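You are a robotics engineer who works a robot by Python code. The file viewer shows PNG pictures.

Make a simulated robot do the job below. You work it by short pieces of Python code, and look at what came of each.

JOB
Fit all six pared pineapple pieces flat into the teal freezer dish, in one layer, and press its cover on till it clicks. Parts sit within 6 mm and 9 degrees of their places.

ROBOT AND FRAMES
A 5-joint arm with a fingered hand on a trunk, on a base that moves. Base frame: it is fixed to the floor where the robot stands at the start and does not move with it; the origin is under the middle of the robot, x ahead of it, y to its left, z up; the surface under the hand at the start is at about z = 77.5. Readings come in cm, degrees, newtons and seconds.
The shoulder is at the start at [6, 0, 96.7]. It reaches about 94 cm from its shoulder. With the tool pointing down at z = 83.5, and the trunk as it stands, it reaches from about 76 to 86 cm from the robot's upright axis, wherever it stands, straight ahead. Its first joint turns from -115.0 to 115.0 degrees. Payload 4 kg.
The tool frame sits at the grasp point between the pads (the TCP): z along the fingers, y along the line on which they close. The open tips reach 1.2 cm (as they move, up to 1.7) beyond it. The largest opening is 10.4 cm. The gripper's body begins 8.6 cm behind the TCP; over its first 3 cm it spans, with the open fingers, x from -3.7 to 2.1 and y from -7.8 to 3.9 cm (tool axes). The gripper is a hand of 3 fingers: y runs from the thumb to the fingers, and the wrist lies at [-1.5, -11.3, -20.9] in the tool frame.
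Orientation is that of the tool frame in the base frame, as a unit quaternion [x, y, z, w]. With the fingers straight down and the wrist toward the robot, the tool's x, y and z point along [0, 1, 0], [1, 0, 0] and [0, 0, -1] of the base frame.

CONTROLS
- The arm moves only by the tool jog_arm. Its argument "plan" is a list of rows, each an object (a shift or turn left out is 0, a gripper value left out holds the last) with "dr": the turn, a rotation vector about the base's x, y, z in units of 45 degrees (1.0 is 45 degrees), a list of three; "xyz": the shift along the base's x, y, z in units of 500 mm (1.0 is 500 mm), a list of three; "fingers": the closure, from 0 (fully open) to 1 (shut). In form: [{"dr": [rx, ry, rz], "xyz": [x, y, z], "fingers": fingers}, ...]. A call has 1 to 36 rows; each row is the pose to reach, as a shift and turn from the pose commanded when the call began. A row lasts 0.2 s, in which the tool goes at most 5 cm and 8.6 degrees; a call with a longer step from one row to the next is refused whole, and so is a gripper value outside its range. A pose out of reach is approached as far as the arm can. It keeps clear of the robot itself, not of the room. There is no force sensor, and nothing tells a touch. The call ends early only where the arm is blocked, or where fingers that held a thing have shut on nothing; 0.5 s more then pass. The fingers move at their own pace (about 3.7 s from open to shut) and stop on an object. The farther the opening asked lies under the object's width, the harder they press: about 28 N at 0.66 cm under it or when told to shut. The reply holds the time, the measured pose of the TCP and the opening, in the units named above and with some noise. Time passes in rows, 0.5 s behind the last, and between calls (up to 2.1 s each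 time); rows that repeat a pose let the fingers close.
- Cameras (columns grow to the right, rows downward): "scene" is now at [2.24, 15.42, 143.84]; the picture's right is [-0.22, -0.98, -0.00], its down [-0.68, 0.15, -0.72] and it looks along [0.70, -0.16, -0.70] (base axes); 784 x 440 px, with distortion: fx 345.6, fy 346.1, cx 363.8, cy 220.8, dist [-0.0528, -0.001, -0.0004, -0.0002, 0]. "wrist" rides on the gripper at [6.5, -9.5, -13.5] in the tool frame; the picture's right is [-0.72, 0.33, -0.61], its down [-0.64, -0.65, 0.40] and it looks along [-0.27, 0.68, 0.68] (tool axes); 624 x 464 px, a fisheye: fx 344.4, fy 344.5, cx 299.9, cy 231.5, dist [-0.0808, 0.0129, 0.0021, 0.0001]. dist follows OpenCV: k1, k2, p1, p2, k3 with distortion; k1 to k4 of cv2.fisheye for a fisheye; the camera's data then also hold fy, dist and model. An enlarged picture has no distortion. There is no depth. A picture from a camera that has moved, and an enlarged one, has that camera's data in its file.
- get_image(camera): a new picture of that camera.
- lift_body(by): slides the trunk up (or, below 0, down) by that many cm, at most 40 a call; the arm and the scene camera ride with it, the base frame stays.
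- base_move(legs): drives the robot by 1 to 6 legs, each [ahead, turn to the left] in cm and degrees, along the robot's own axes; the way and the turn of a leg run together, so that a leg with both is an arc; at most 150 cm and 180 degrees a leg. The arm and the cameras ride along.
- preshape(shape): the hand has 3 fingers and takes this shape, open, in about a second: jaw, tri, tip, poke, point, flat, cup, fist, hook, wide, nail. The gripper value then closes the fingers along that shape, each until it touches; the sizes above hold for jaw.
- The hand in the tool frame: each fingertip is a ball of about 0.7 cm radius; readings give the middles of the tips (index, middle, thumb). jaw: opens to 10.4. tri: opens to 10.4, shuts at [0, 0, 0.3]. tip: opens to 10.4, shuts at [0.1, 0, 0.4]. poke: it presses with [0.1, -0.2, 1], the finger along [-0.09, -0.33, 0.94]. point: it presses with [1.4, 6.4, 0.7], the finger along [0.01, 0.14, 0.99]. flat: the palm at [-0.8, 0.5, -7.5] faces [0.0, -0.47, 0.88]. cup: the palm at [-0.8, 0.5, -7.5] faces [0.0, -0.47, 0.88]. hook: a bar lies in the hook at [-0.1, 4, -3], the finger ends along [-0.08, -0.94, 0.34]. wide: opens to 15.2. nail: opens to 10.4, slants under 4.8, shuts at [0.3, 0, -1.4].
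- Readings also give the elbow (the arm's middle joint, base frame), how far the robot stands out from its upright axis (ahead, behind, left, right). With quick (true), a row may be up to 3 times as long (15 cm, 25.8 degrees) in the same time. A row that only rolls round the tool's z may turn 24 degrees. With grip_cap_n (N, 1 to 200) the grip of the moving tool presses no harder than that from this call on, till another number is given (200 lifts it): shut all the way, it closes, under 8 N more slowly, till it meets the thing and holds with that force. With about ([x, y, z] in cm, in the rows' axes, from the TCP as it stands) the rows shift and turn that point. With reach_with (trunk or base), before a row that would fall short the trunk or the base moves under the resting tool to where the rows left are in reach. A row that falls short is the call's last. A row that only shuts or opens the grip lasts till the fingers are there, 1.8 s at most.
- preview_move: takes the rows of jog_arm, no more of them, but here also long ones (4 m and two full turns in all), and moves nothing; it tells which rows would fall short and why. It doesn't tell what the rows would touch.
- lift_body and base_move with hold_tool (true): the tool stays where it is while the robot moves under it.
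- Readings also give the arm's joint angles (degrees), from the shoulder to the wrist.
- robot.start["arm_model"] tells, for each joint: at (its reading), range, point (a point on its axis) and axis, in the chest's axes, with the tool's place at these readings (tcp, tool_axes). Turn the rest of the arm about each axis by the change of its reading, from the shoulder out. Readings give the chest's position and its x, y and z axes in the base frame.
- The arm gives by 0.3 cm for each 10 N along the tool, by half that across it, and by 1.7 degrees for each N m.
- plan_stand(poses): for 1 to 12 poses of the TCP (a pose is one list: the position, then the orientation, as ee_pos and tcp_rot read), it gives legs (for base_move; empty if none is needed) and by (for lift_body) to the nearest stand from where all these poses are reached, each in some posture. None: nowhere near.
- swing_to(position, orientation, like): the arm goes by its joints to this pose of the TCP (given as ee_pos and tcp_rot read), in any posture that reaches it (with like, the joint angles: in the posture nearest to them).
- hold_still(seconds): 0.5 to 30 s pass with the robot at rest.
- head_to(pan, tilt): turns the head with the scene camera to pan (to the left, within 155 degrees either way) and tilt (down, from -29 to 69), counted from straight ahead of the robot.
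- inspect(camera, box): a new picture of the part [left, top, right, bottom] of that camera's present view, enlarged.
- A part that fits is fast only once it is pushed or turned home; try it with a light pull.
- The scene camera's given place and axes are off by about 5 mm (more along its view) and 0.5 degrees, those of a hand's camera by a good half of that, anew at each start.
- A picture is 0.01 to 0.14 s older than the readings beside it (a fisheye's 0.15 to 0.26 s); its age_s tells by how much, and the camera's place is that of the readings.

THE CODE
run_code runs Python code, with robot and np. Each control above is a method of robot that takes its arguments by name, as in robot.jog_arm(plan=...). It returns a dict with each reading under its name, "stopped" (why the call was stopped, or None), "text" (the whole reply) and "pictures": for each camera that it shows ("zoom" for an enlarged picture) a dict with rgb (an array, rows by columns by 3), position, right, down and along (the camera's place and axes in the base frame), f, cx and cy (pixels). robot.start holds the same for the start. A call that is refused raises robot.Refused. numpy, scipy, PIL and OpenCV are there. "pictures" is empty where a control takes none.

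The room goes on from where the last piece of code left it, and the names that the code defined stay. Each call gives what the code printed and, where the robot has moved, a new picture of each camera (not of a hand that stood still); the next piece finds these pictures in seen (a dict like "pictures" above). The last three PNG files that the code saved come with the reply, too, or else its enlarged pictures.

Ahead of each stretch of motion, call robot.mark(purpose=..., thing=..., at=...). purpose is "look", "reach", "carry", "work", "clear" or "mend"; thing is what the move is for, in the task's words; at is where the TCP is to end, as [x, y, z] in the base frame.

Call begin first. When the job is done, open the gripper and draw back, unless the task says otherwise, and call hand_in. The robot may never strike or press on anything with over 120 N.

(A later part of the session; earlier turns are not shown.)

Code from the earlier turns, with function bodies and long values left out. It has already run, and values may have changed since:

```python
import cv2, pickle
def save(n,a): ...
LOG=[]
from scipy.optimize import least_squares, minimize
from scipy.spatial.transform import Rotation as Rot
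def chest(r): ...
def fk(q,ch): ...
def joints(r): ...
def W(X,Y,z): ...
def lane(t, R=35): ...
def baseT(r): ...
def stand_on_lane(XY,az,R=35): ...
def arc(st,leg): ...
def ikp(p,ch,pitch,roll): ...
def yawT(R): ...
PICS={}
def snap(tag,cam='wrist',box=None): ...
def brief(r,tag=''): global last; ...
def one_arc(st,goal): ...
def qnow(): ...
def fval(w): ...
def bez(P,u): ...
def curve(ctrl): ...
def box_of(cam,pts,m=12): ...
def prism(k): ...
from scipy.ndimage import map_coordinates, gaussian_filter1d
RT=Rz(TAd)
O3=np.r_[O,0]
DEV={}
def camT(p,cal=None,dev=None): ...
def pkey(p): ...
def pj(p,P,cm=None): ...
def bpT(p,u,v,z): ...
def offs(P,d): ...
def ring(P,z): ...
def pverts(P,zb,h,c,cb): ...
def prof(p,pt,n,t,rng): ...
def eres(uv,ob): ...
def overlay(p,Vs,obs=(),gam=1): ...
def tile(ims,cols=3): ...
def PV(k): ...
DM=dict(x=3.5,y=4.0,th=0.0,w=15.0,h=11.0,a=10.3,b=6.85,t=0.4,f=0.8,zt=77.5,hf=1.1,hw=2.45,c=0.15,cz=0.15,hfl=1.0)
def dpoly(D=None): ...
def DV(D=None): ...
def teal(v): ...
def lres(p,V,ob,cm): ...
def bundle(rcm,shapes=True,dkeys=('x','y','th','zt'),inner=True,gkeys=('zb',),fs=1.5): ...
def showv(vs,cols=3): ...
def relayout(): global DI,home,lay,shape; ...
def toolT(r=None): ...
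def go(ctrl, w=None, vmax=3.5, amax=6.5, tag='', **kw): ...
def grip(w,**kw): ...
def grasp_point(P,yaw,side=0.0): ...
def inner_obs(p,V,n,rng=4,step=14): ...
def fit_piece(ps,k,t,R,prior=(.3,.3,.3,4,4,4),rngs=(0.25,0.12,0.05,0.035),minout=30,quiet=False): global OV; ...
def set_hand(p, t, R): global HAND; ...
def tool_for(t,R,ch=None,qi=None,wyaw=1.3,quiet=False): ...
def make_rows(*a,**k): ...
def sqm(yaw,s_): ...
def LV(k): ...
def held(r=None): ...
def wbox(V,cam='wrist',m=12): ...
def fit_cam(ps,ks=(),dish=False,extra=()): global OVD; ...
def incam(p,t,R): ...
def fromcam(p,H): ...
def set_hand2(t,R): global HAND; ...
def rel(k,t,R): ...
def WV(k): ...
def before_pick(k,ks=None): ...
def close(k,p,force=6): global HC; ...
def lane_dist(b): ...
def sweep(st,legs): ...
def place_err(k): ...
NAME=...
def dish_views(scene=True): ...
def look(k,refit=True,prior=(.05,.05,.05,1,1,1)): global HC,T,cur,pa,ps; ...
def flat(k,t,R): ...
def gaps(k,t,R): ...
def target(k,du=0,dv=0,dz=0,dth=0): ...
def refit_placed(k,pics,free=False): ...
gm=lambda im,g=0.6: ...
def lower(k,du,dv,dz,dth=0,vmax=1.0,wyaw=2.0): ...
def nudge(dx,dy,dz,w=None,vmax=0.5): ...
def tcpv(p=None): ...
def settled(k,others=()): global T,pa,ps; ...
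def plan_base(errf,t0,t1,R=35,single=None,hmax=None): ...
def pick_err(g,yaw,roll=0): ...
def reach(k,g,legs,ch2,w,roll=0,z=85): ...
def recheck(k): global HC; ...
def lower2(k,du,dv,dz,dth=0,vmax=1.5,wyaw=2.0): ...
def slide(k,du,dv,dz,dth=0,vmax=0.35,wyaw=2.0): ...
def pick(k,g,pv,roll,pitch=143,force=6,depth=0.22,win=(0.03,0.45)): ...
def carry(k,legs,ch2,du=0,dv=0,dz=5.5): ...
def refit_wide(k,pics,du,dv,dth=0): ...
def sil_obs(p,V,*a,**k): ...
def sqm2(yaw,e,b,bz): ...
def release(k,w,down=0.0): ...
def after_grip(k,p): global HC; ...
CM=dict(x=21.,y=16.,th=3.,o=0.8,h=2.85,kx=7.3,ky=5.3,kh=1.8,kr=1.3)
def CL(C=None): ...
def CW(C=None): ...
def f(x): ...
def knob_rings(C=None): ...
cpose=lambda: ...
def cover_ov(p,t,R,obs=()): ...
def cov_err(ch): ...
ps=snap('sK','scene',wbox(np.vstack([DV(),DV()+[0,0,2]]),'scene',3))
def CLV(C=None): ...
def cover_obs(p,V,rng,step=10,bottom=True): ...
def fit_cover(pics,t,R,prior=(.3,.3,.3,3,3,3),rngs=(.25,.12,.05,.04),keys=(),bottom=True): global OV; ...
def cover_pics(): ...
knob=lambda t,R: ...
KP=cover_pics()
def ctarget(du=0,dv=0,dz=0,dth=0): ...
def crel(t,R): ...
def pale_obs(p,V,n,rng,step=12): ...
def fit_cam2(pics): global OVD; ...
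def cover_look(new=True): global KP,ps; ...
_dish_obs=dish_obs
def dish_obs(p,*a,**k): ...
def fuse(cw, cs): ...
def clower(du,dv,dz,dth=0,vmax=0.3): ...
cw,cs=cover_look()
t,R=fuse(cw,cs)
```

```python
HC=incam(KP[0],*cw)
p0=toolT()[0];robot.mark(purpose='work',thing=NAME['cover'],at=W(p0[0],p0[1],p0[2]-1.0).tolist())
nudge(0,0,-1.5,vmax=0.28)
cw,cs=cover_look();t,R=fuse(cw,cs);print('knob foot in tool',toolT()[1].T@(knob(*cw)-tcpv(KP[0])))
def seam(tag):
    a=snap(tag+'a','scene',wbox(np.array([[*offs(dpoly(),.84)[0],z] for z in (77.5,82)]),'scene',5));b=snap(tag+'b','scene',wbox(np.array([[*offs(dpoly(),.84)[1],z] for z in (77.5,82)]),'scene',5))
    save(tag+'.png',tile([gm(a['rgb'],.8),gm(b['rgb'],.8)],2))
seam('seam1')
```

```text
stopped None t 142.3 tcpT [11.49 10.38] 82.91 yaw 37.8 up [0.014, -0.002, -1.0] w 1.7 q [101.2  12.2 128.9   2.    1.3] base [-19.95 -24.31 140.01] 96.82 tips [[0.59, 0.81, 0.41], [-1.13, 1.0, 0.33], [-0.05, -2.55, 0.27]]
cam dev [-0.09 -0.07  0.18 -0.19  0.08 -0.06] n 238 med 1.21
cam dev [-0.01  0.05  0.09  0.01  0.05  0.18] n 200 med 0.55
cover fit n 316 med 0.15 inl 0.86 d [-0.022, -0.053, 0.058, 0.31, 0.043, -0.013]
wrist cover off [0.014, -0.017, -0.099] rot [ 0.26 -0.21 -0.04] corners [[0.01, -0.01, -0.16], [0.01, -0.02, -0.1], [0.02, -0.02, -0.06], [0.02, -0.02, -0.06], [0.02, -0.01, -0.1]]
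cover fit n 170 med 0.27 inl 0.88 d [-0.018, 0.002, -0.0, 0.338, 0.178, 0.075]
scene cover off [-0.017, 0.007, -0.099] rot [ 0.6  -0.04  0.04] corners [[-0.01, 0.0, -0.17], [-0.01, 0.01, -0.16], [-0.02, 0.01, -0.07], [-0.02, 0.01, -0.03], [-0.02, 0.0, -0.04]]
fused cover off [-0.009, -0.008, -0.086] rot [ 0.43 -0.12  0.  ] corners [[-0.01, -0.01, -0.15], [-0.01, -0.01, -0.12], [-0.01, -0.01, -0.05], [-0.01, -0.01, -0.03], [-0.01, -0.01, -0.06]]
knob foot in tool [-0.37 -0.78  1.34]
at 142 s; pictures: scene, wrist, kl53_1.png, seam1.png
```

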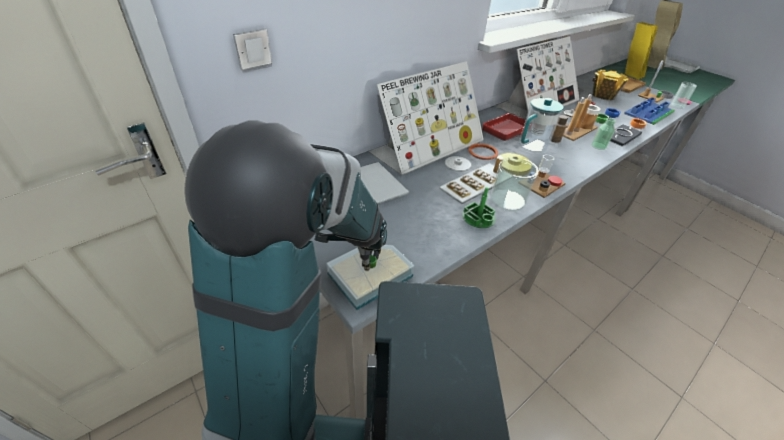

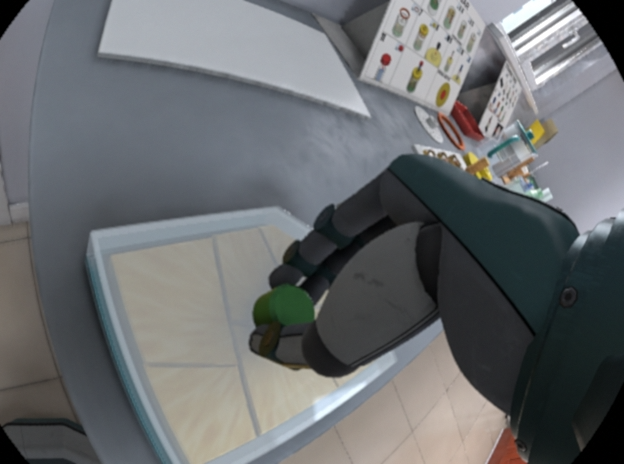

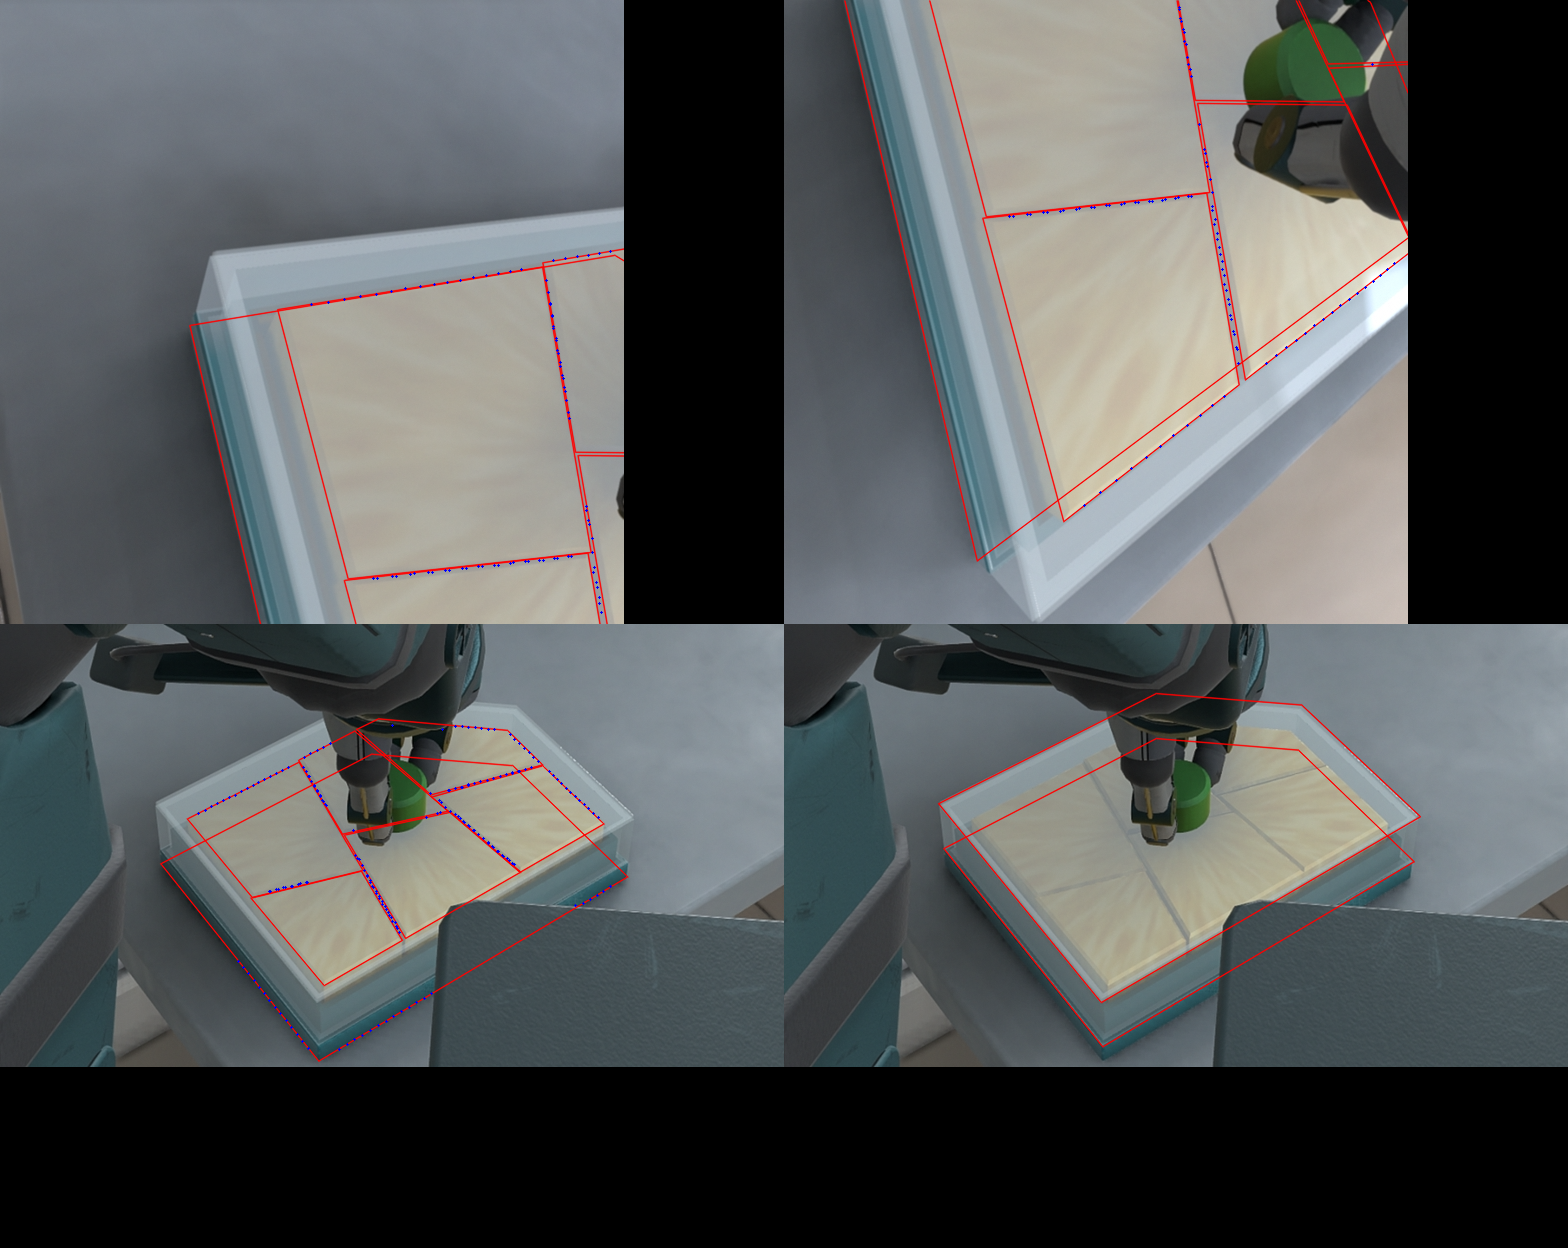

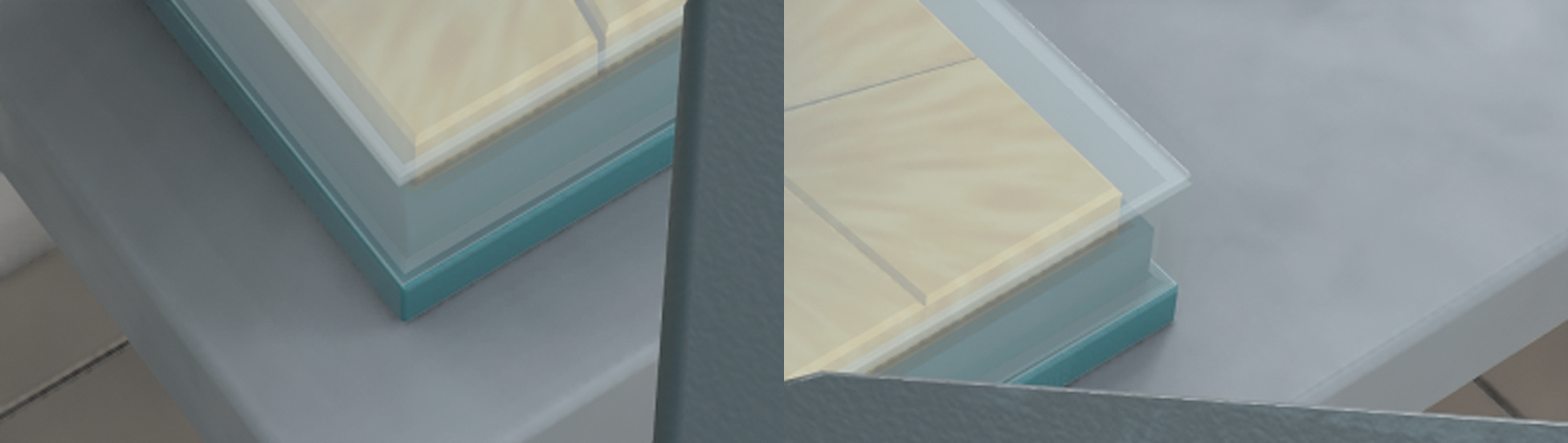

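```python
HC=incam(KP[0],*cw);ps_seated=ps
zs=[-0.25,-0.45,-0.45,-0.1,0.35,0.8,1.15,1.4,1.55]
brief(robot.jog_arm(plan=[dict(xyz=[0,0,z/50]) for z in zs]))
seam('seam2')
ps2=snap('pull','scene',wbox(np.vstack([DV(),DV()+[0,0,5]]),'scene',3));DEV[pkey(ps2)]=DEV[pkey(ps_seated)]
save('pull.png',tile([overlay(p_,[(DV()[:5],5),(CL()[5:10]@cs[1].T+cs[0],5)]) for p_ in (ps_seated,ps2)],2))
```

```text
stopped None t 144.4 tcpT [11.41 10.39] 83.73 yaw 37.8 up [0.014, -0.002, -1.0] w 1.71 q [101.2  10.9 128.8   3.3   1.3] base [-19.74 -24.17 140.03] 96.89 tips [[0.6, 0.96, 0.41], [-1.13, 1.0, 0.33], [-0.05, -2.55, 0.27]]
at 144 s; pictures: scene, wrist, seam2.png, pull.png
```

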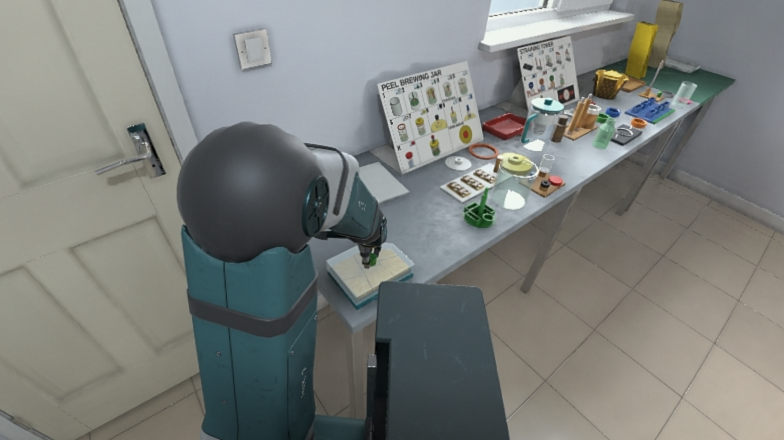

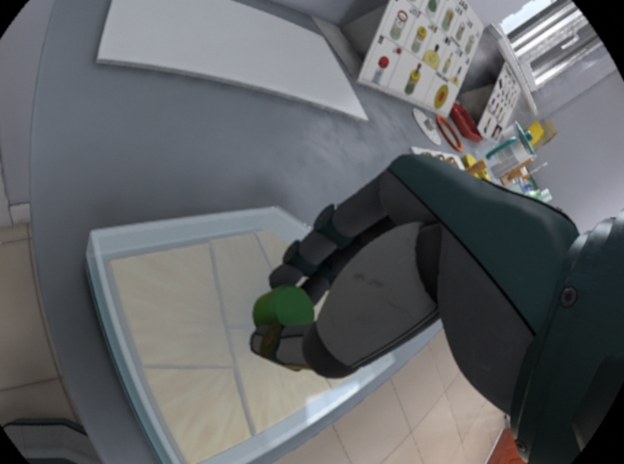

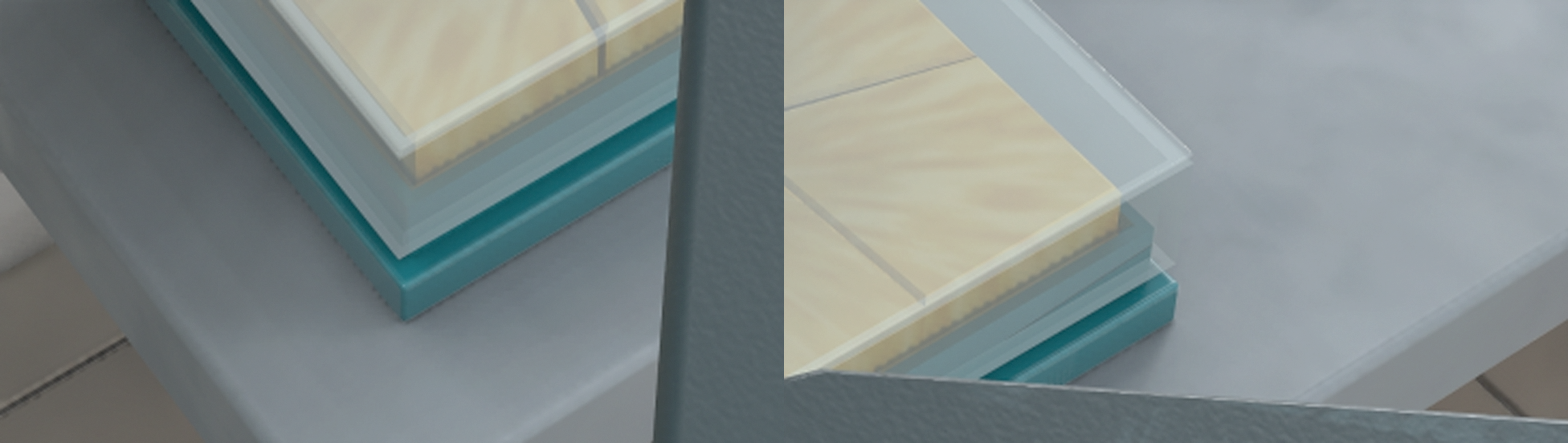

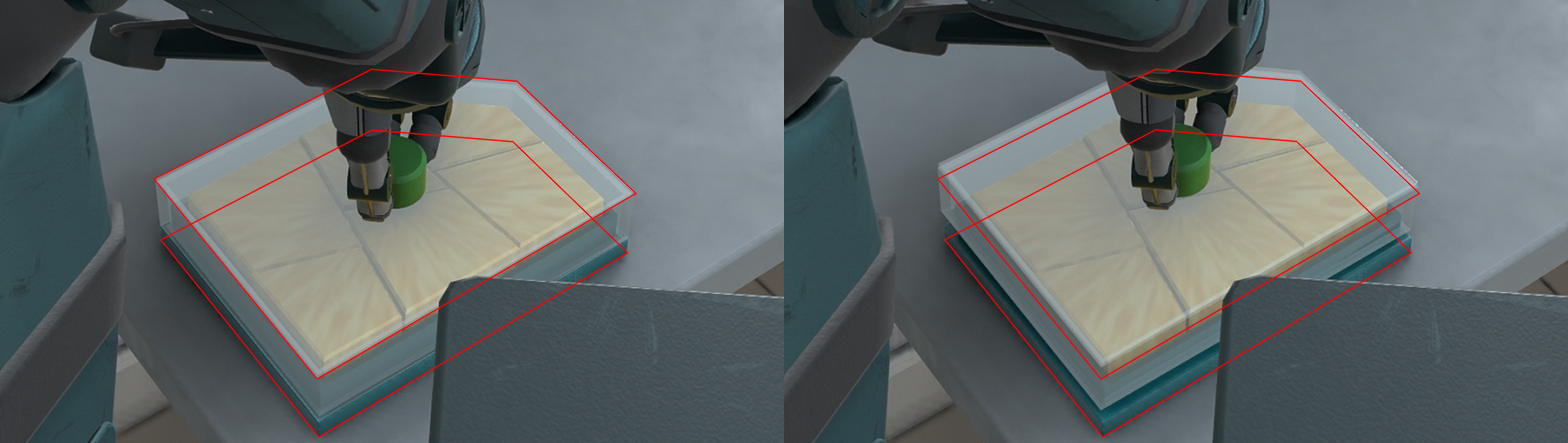

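```python
def shift(pa_,pb_,P,h=28):
    out=[]
    ua=pj(pa_,P,camT(pa_))[0];ub=(ua-[pa_['cx'],pa_['cy']])/pa_['f']*pb_['f']+[pb_['cx'],pb_['cy']];s_=pb_['f']/pa_['f']
    yy,xx=np.mgrid[-h:h,-h:h].astype(np.float32)
    A=cv2.remap(pa_['rgb'][...,0].astype(np.float32),xx+np.float32(ua[0]),yy+np.float32(ua[1]),cv2.INTER_CUBIC);B=cv2.remap(pb_['rgb'][...,0].astype(np.float32),(xx*s_+ub[0]).astype(np.float32),(yy*s_+ub[1]).astype(np.float32),cv2.INTER_CUBIC)
    try: cc,M=cv2.findTransformECC(A,B,np.eye(2,3,dtype=np.float32),cv2.MOTION_TRANSLATION);return M[:,2].round(2).tolist(),round(cc,2)
    except Exception: return None
fl=offs(dpoly(),.84);tc=bpT(PICS['s0d'],60,296,DM['zt'])
for a,b in (('T26_s','T28_s'),('T28_s','T30_s'),('T35_s','T38_s'),('T42_s','T45_s'),('K50_s','K52_s'),('K52_s','K53_s'),('K52_s','pull')):
    print(a,b,'table',shift(PICS[a],PICS[b],tc+[.3,.5,0],12),'c0',shift(PICS[a],PICS[b],np.r_[fl[0],77.5],9),'c1',shift(PICS[a],PICS[b],np.r_[fl[1],77.5],9),'c2',shift(PICS[a],PICS[b],np.r_[fl[2],78.6],9))
cw,cs=cover_look();t,R=fuse(cw,cs);print('knob foot in tool',toolT()[1].T@(knob(*cw)-tcpv(KP[0])))
print(LOG[-1][1]['text']);print(LOG[-2][1]['text'])
```

```text
T26_s T28_s table ([-0.6200000047683716, -0.7699999809265137], 0.97) c0 ([-0.23000000417232513, -0.3700000047683716], 0.99) c1 None c2 ([-0.41999998688697815, -0.07000000029802322], 0.95)
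T28_s T30_s table ([-0.05999999865889549, 0.8899999856948853], 0.96) c0 ([-0.11999999731779099, 1.2300000190734863], 0.98) c1 ([-2.619999885559082, 0.11999999731779099], 0.79) c2 ([-0.4699999988079071, 0.9700000286102295], 0.99)
T35_s T38_s table None c0 None c1 ([0.23999999463558197, 0.05000000074505806], 0.93) c2 ([1.1799999475479126, 0.18000000715255737], 0.94)
T42_s T45_s table None c0 ([-0.20000000298023224, -0.9399999976158142], 0.93) c1 ([-0.4399999976158142, 0.05000000074505806], 1.0) c2 ([-0.9399999976158142, -0.07000000029802322], 0.97)
K50_s K52_s table None c0 ([0.05000000074505806, -0.6100000143051147], 1.0) c1 ([-0.4300000071525574, -0.25999999046325684], 0.98) c2 None
K52_s K53_s table None c0 ([0.5899999737739563, -0.5400000214576721], 1.0) c1 ([-0.3100000023841858, -0.4099999964237213], 0.97) c2 None
K52_s pull table None c0 ([0.5600000023841858, 0.5699999928474426], 1.0) c1 ([0.23999999463558197, 0.12999999523162842], 0.98) c2 None
cam dev [-0.16 -0.1   0.2  -0.15  0.04 -0.06] n 252 med 1.25
cam dev [-0.02  0.06  0.1   0.02  0.05  0.18] n 205 med 0.61
cover fit n 323 med 0.13 inl 0.85 d [0.01, -0.017, -0.03, 0.534, 0.542, 0.06]
wrist cover off [-0.056, 0.065, 0.499] rot [0.8  0.36 0.07] corners [[-0.05, 0.05, 0.46], [-0.05, 0.08, 0.36], [-0.06, 0.07, 0.47], [-0.06, 0.07, 0.57], [-0.06, 0.05, 0.64]]
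cover fit n 163 med 0.24 inl 0.8 d [0.088, 0.116, 0.0, 0.198, 0.169, 0.07]
scene cover off [0.02, 0.194, 0.5] rot [0.99 0.53 0.14] corners [[0.04, 0.17, 0.47], [0.03, 0.22, 0.31], [0.02, 0.21, 0.46], [0.01, 0.2, 0.58], [0.01, 0.17, 0.69]]
fused cover off [-0.065, 0.089, 0.582] rot [0.89 0.44 0.1 ] corners [[-0.05, 0.07, 0.55], [-0.05, 0.11, 0.42], [-0.07, 0.1, 0.55], [-0.08, 0.09, 0.66], [-0.08, 0.07, 0.75]]
knob foot in tool [-0.37 -0.79  1.38]
clock: 144.4
ee_pos: [51.18, 8.9, 83.73]
tcp_rot: [1.0, -0.008, 0.007, -0.001]
width: 1.71
shape: jaw
fingertips: [[0.6, 0.96, 0.41], [-1.13, 1.0, 0.33], [-0.05, -2.55, 0.27]]
joint angles: [101.2, 10.9, 0.0, 128.8, 0.0, 3.3, 1.3]
elbow: [49.35, 45.8, 129.13]
joints allow a turn about the tool's z of: [0.0, 0.0]
trunk travel left (down, up): [-48.0, 51.0]
robot x, y, heading: [43.42, 54.77, 11.3]
stands out: [28.6, 28.6, 32.6, 51.5]
chest position: [43.68, 54.82, 96.89]
chest axes: [[0.9805, 0.1964, 0.0001], [-0.1964, 0.9805, 0.0], [-0.0001, 0.0, 1.0]]
head pan, tilt: [-84.9, 41.9]
clock: 142.3
ee_pos: [51.12, 8.84, 82.91]
tcp_rot: [1.0, -0.008, 0.007, -0.001]
width: 1.7
shape: jaw
fingertips: [[0.59, 0.81, 0.41], [-1.13, 1.0, 0.33], [-0.05, -2.55, 0.27]]
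joint angles: [101.2, 12.2, 0.0, 128.9, 0.0, 2.0, 1.3]
elbow: [49.54, 45.41, 128.92]
joints allow a turn about the tool's z of: [0.0, 0.0]
trunk travel left (down, up): [-48.0, 51.0]
robot x, y, heading: [43.42, 54.77, 11.3]
stands out: [28.6, 28.6, 32.6, 51.6]
chest position: [43.7, 55.07, 96.82]
chest axes: [[0.9806, 0.1962, 0.0], [-0.1962, 0.9806, -0.0013], [-0.0003, 0.0012, 1.0]]
head pan, tilt: [-84.9, 41.9]
at 144 s; pictures: kl54_1.png
```

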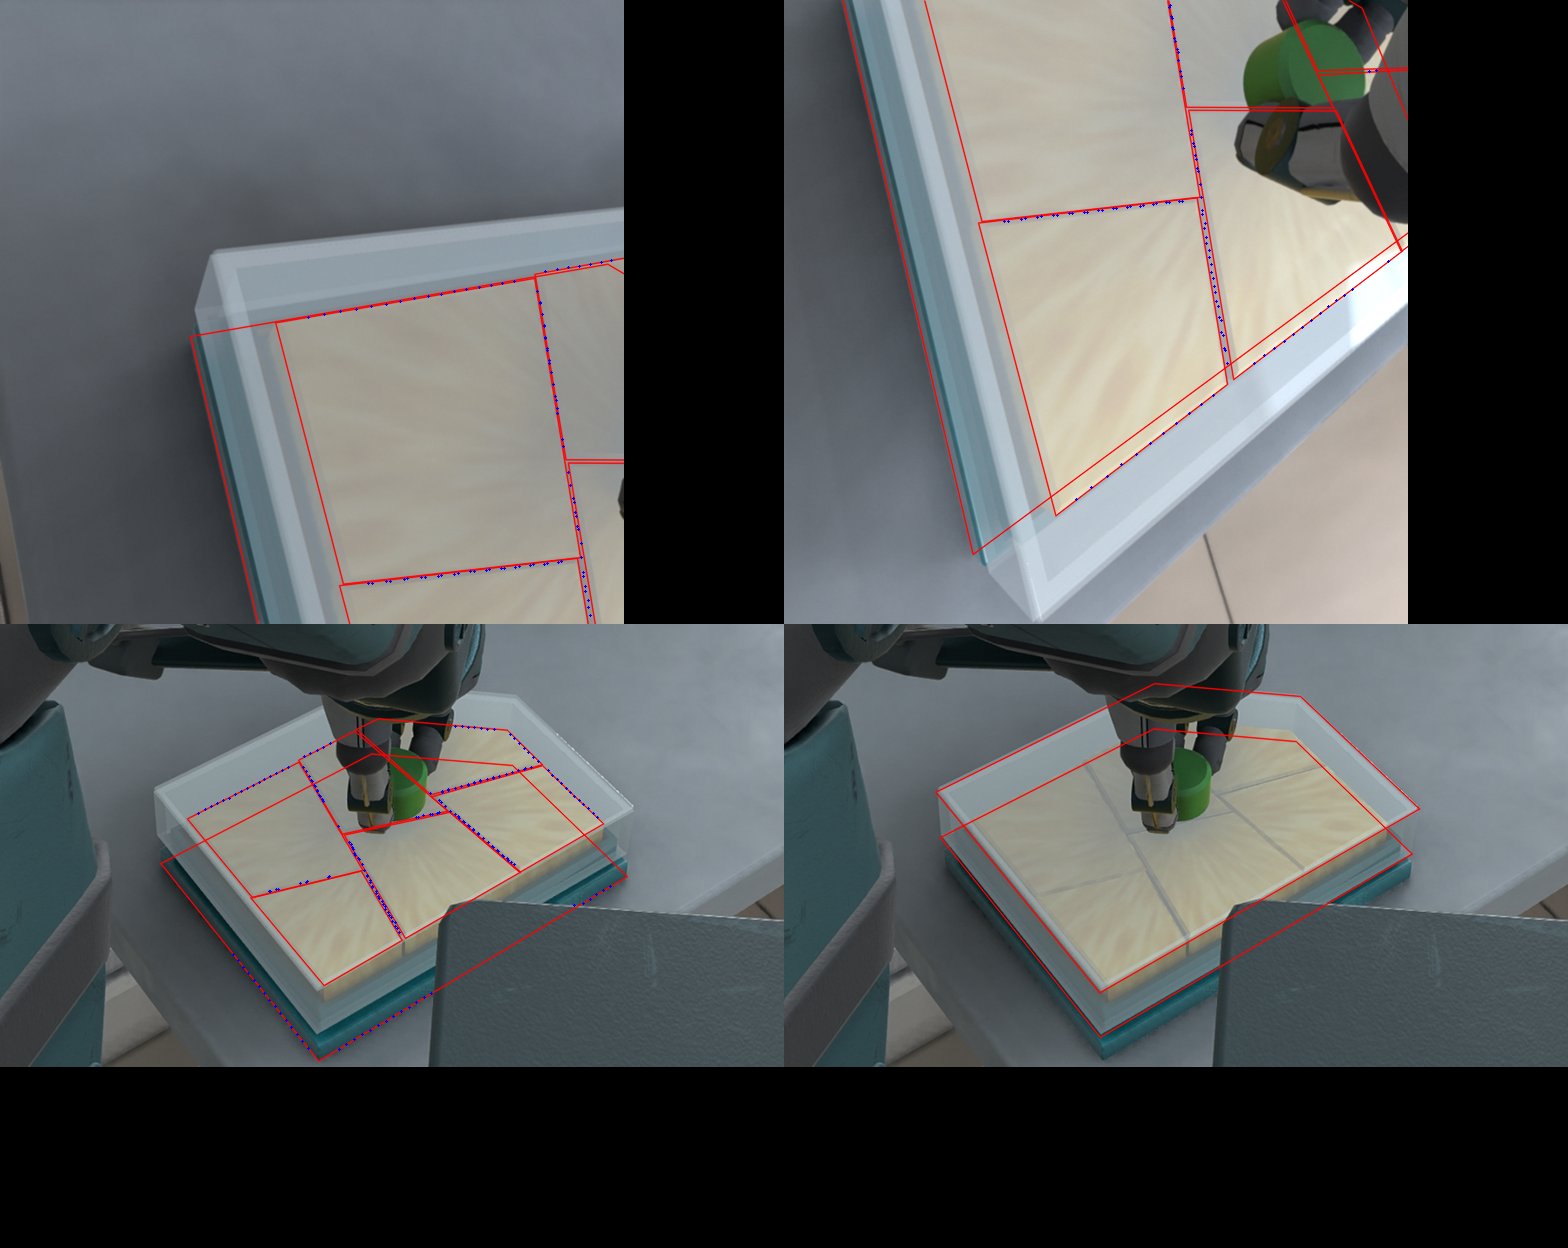

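```python
def line_angle(p,A,B,kind,rng=5):
    pts=[]
    for a in np.linspace(0,1,60):
        X=np.array(A)*(1-a)+np.array(B)*a;q=pj(p,[X,X+0.01*(np.array(B)-A)]);t=q[1]-q[0];t/=np.linalg.norm(t);n=np.array([t[1],-t[0]]);ss,v=prof(p,q[0],n,t,rng+4)
        if ss is None: continue
        g=abs(gaussian_filter1d(teal(v) if kind=='teal' else v.mean(1),2,order=1));k=8+np.argmax(g[8:-8])
        if g[k]<1.5 or g[k]<g[k-1] or g[k]<g[k+1]: continue
        pts.append(bpT(p,*(q[0]+(ss[k]+0.25*(g[k-1]-g[k+1])/(g[k-1]-2*g[k]+g[k+1]))*n),A[2])[:2])
    pts=np.array(pts)
    if len(pts)<15: return np.array([np.nan]*2)
    r=least_squares(lambda x:(pts[:,0]-x[0]-x[1]*(pts[:,1]-10))/0.01,[np.median(pts[:,0]),0],loss='cauchy');return np.array([r.x[0],-np.degrees(r.x[1])])
wl=offs(dpoly(),DM['t']);fl=offs(dpoly(),DM['f'])
for n in ('s0d','s0e','s2d','T18_s','T21_s','T26_s','T27_s','T35_s','T38_s','T42_s','T45_s'):
    p=PICS[n];a=line_angle(p,[tc[0],2,77.45],[tc[0],19,77.45],'lum',7);V=DV();o=camT(p)[0];r_=max((0,1,2),key=lambda r:-(V[5*r][0]-o[0])/(o[2]-V[5*r][2]));b=line_angle(p,V[5*r_],V[5*r_+4],'teal');print(n,r_,(b-a).round(3).tolist())
```

```text
s0d 2 [3.549, -0.268]
s0e 2 [3.651, -0.416]
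s2d 1 [3.297, -0.797]
T18_s 0 [nan, nan]
T21_s 0 [nan, nan]
T26_s 1 [3.284, -0.726]
T27_s 1 [3.268, -0.656]
T35_s 1 [3.148, -0.086]
T38_s 1 [3.095, -1.238]
T42_s 1 [3.251, -0.393]
T45_s 1 [3.245, -0.515]
at 144 s; pictures: none, as the robot has not moved
```

```python
HC=incam(KP[0],*cw);p0=toolT()[0]
robot.mark(purpose='mend',thing=NAME['cover'],at=W(p0[0],p0[1],p0[2]+2.6).tolist())
pm=RT.T@(fk(qnow(),chest(last))[0]-O3);go([[pm[0],pm[1],pm[2]+2.6,None,None]],vmax=0.9,grip_cap_n=4)
cw,cs=cover_look();t,R=fuse(cw,cs);set_hand2(t,R);print('knob foot in tool',toolT()[1].T@(knob(*cw)-tcpv(KP[0])))
```

```text
stopped None t 145.6 tcpT [11.45 10.53] 86.45 yaw 37.8 up [0.012, -0.002, -1.0] w 1.89 q [101.2   7.6 127.5   7.9   1.2] base [-19.75 -24.16 140.02] 96.89 tips [[0.6, 0.96, 0.41], [-1.07, 1.1, 0.28], [0.05, -2.64, 0.28]]
cam dev [-0.3  -0.02  0.29 -0.15  0.17  0.1 ] n 355 med 1.29
cam dev [-0.02  0.07  0.08  0.02  0.05  0.18] n 253 med 1.03
cover fit n 292 med 0.18 inl 0.84 d [-0.021, -0.009, -0.021, 0.626, -0.464, 0.611]
wrist cover off [0.003, 0.077, 2.988] rot [ 1.49 -0.07  0.64] corners [[0.07, -0.01, 2.81], [0.07, 0.17, 2.83], [-0.02, 0.17, 3.05], [-0.07, 0.11, 3.16], [-0.07, -0.02, 3.14]]
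cover fit n 185 med 0.44 inl 0.6 d [0.093, 0.201, 0.0, 0.082, -0.546, 0.231]
scene cover off [0.133, 0.284, 2.988] rot [ 1.57 -0.62  0.87] corners [[0.23, 0.16, 2.72], [0.23, 0.41, 2.91], [0.1, 0.41, 3.13], [0.03, 0.33, 3.2], [0.04, 0.15, 3.07]]
fused cover off [-0.02, 0.109, 3.135] rot [ 1.53 -0.34  0.76] corners [[0.07, 0.0, 2.91], [0.06, 0.22, 3.02], [-0.05, 0.22, 3.24], [-0.11, 0.15, 3.33], [-0.1, -0.0, 3.25]]
knob foot in tool [-0.32 -0.8   1.42]
at 146 s; pictures: scene, wrist, kl55_1.png
```

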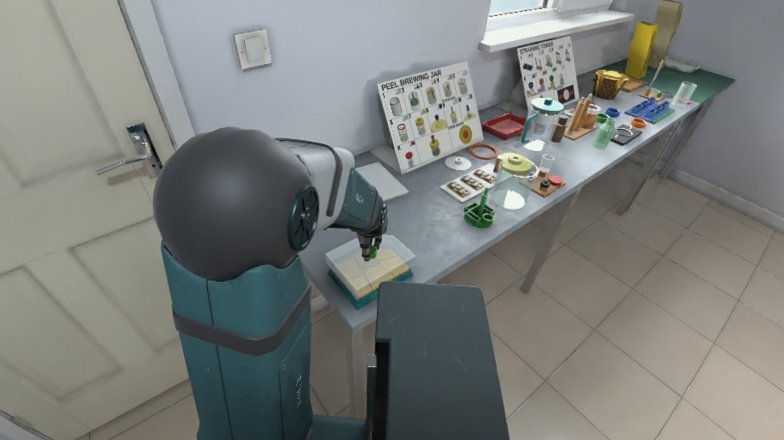

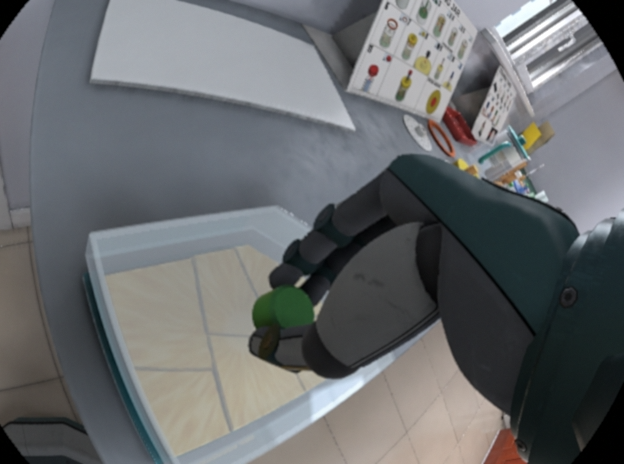

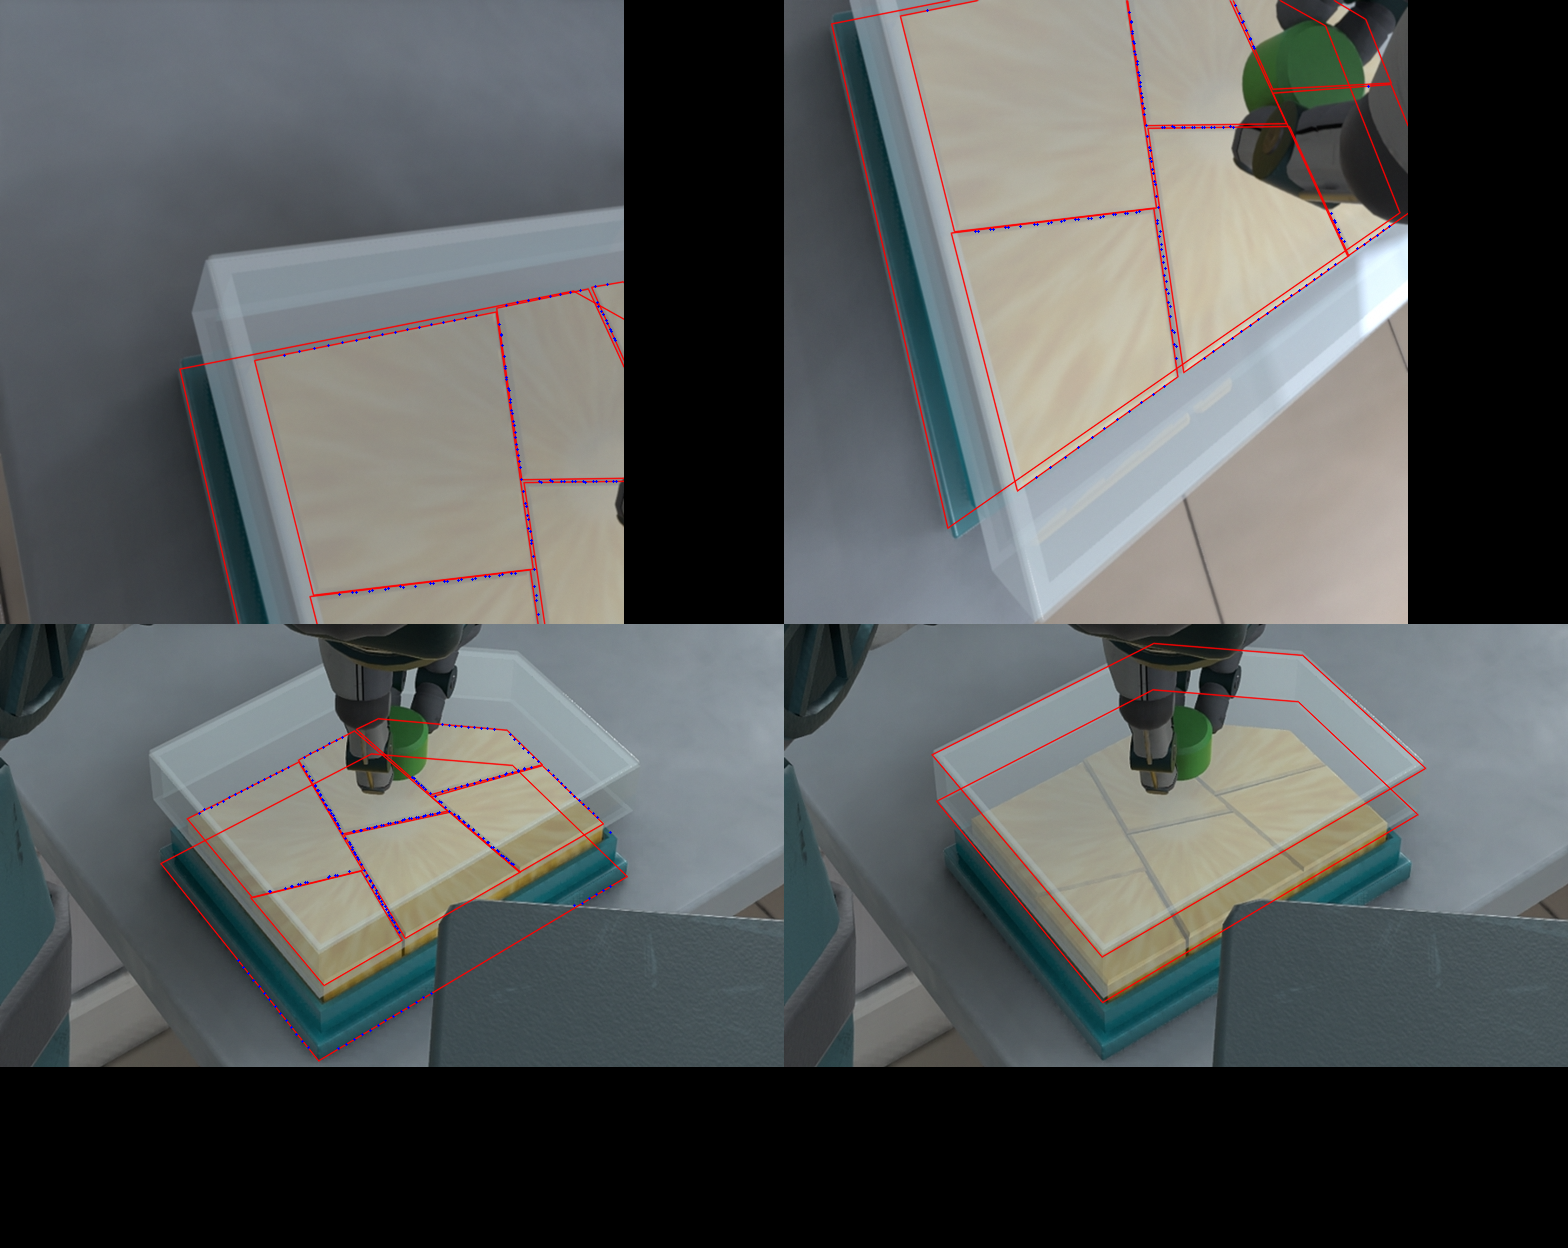

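```python
HC=incam(KP[0],*cw)
c,e,q=tool_for(*ctarget(0,0,0.55,0.2),qi=joints(last),wyaw=3);z0=fk(qnow(),chest(last))[0][2];print('dq',q-qnow())
robot.mark(purpose='mend',thing=NAME['cover'],at=W(c[0],c[1],c[2]).tolist())
go([[c[0],c[1],z0-0.3,c[3],c[4]],[c[0],c[1],z0-1,c[3],c[4]],c],vmax=0.45,grip_cap_n=2)
cw,cs=cover_look();t,R=fuse(cw,cs);set_hand2(t,R);print('knob foot in tool',toolT()[1].T@(knob(*cw)-tcpv(KP[0])))
```

```text
q [101.36  11.45 127.79   5.12   1.63] rot err [0.94 0.76 0.07] pos err 0.0
dq [ 0.17  3.6   0.23 -2.59  0.39]
 stopped None t 147.5 tcpT [11.56 10.41] 83.75 yaw 37.7 up [0.014, -0.026, -1.0] w 1.93 q [101.3  11.4 127.6   5.5   1.2] base [-19.74 -24.16 140.02] 96.89 tips [[0.6, 0.96, 0.41], [-1.12, 1.1, 0.45], [0.0, -2.87, 0.35]]
cam dev [ 0.05 -0.16 -0.02 -0.23  0.08  0.03] n 272 med 1.24
cam dev [-0.02  0.07  0.08  0.03  0.05  0.2 ] n 211 med 0.89
cover fit n 329 med 0.15 inl 0.84 d [-0.001, -0.038, -0.013, -0.069, 0.314, -0.706]
wrist cover off [-0.004, -0.042, 0.808] rot [ 0.46  1.17 -0.13] corners [[-0.02, -0.02, 0.93], [-0.02, -0.06, 0.59], [-0.0, -0.06, 0.65], [0.01, -0.05, 0.79], [0.01, -0.02, 1.03]]
cover fit n 163 med 0.21 inl 0.7 d [-0.048, -0.013, -0.0, -0.211, 0.234, -0.004]
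scene cover off [-0.068, -0.07, 0.808] rot [ 0.25  1.4  -0.14] corners [[-0.08, -0.05, 0.99], [-0.09, -0.09, 0.58], [-0.07, -0.09, 0.61], [-0.05, -0.08, 0.76], [-0.05, -0.05, 1.04]]
fused cover off [-0.034, -0.05, 0.803] rot [ 0.36  1.28 -0.14] corners [[-0.05, -0.03, 0.95], [-0.05, -0.07, 0.58], [-0.03, -0.07, 0.63], [-0.02, -0.06, 0.77], [-0.02, -0.03, 1.03]]
knob foot in tool [-0.42 -0.81  1.39]
at 148 s; pictures: scene, wrist, kl56_1.png
```

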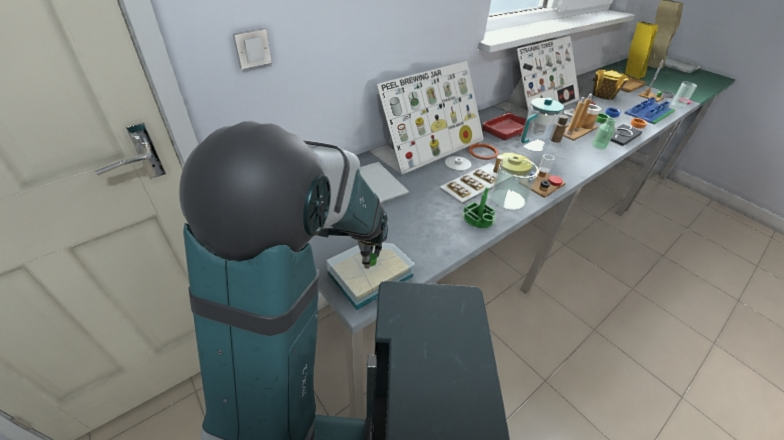

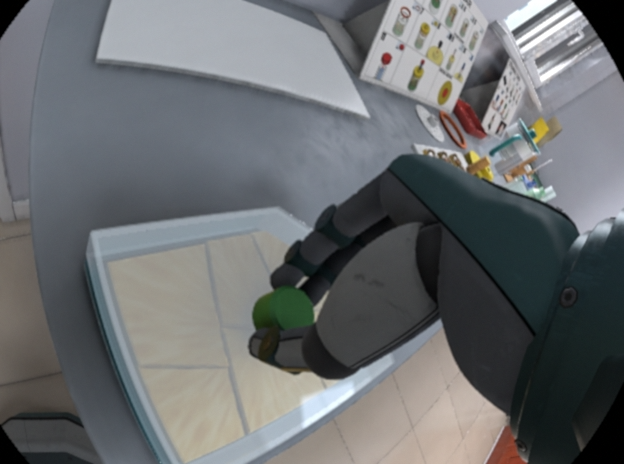

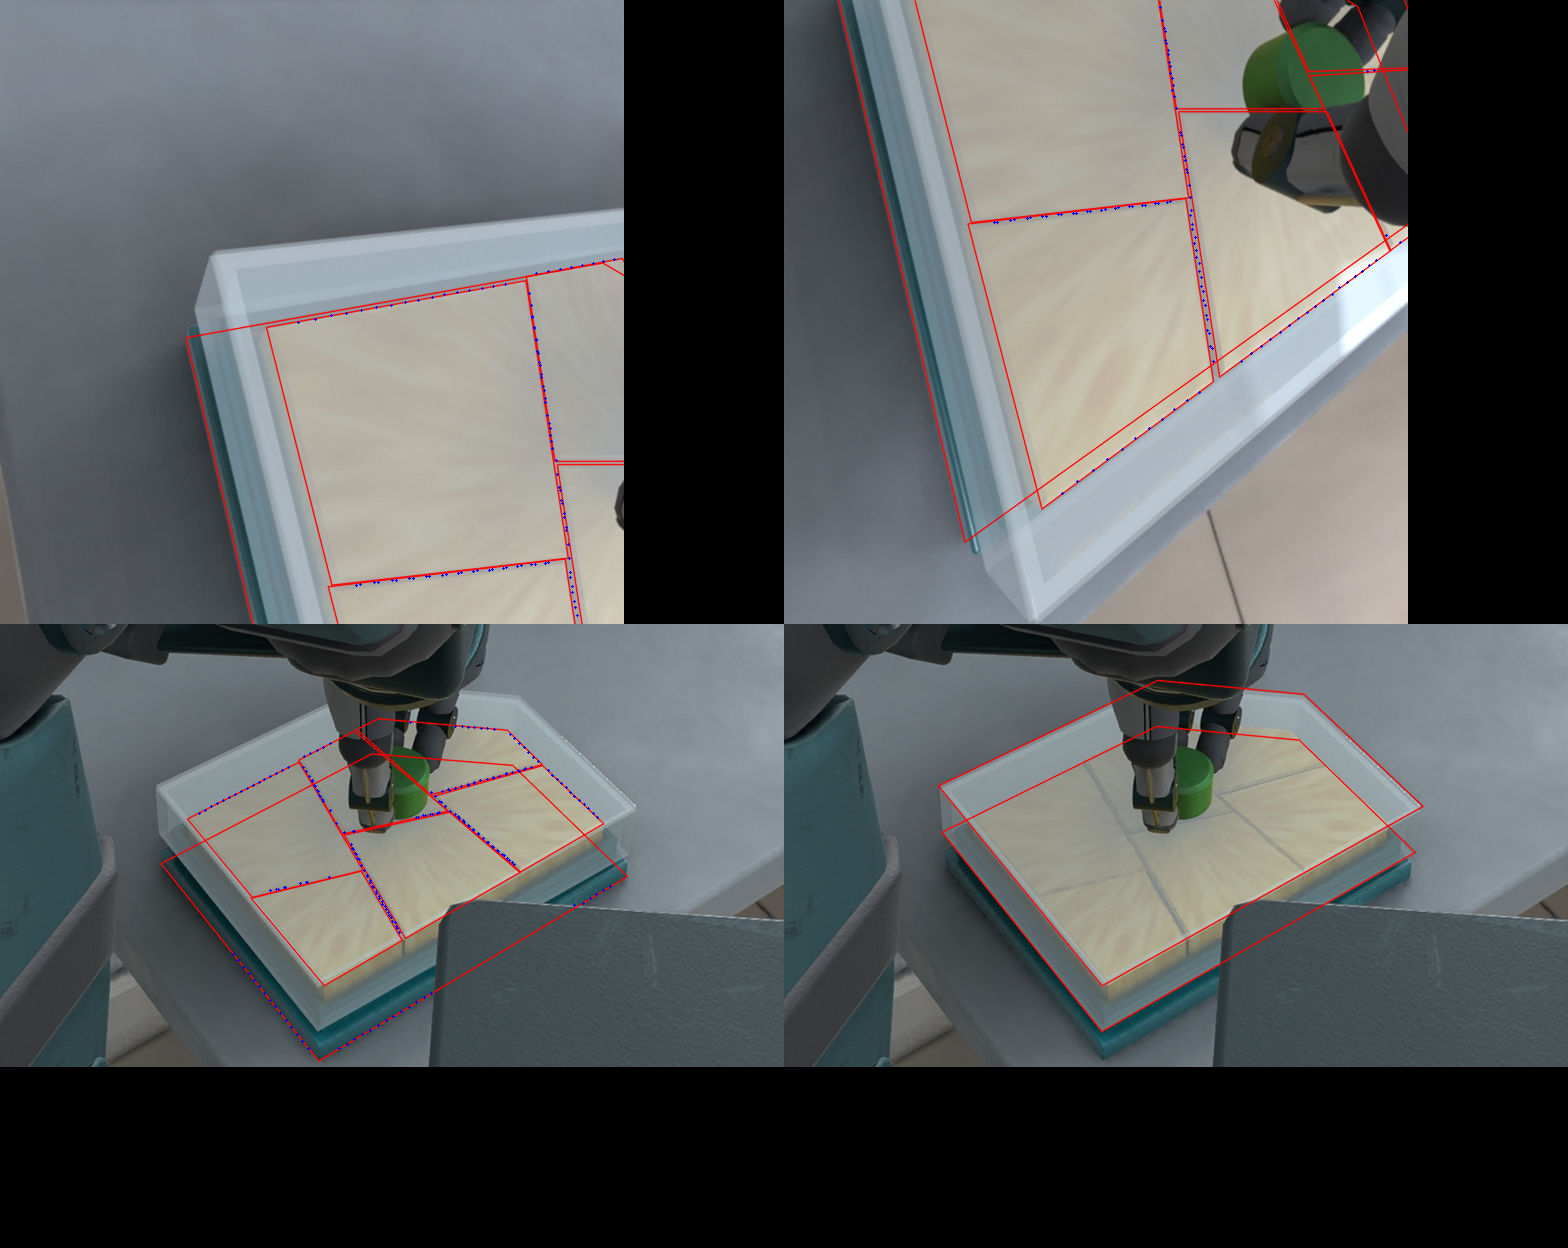

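```python
HC=incam(KP[0],*cw);p0=toolT()[0];z_before=tcpv(KP[0])[2]
robot.mark(purpose='work',thing=NAME['cover'],at=W(p0[0],p0[1],p0[2]-1.4).tolist())
zs=[-0.3,-0.65,-1.0,-1.35,-1.7,-2.0,-2.3,-2.55,-2.8]
brief(robot.jog_arm(plan=[dict(xyz=[0,0,z/50]) for z in zs]))
HC0=HC;KP=cover_pics();fit_cam2(KP);HC=incam(KP[0],*ctarget(dz=-0.09))
cw,cs=cover_look();t,R=fuse(cw,cs);print('knob foot in tool',toolT()[1].T@(knob(*cw)-tcpv(KP[0])),'hand sank',z_before-tcpv(KP[0])[2])
seam('seam3')
```

```text
stopped None t 149.7 tcpT [11.65 10.69] 82.87 yaw 37.2 up [0.022, -0.018, -1.0] w 2.16 q [101.2  13.2 127.4   3.4   2. ] base [-19.94 -24.37 140.01] 96.69 tips [[0.54, 0.67, 0.29], [-1.11, 0.87, 0.27], [-0.1, -2.99, 0.27]]
cam dev [-0.07 -0.05  0.13 -0.21  0.03 -0.07] n 242 med 1.16
cam dev [-0.08 -0.05  0.12 -0.21  0.06 -0.06] n 240 med 1.18
cam dev [-0.01  0.07 -0.    0.03  0.04  0.19] n 199 med 0.94
cover fit n 321 med 0.14 inl 0.85 d [0.014, -0.041, -0.024, 0.357, -0.035, -0.078]
wrist cover off [0.015, -0.018, -0.11] rot [ 0.36 -0.06 -0.09] corners [[0.0, -0.0, -0.16], [0.0, -0.03, -0.14], [0.02, -0.03, -0.09], [0.03, -0.02, -0.07], [0.03, -0.0, -0.08]]
cover fit n 174 med 0.27 inl 0.8 d [-0.029, 0.017, -0.0, 0.245, -0.011, 0.089]
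scene cover off [-0.013, 0.016, -0.11] rot [ 0.61 -0.07 -0.01] corners [[-0.01, 0.02, -0.19], [-0.01, 0.02, -0.17], [-0.01, 0.02, -0.08], [-0.01, 0.02, -0.04], [-0.01, 0.02, -0.05]]
fused cover off [-0.013, -0.008, -0.085] rot [ 0.48 -0.06 -0.05] corners [[-0.02, -0.0, -0.15], [-0.02, -0.02, -0.13], [-0.01, -0.02, -0.06], [-0.01, -0.01, -0.03], [-0.01, -0.0, -0.04]]
knob foot in tool [-0.46 -1.13  1.25] hand sank 1.0507104393550861
at 150 s; pictures: scene, wrist, kl58_1.png, seam3.png
```

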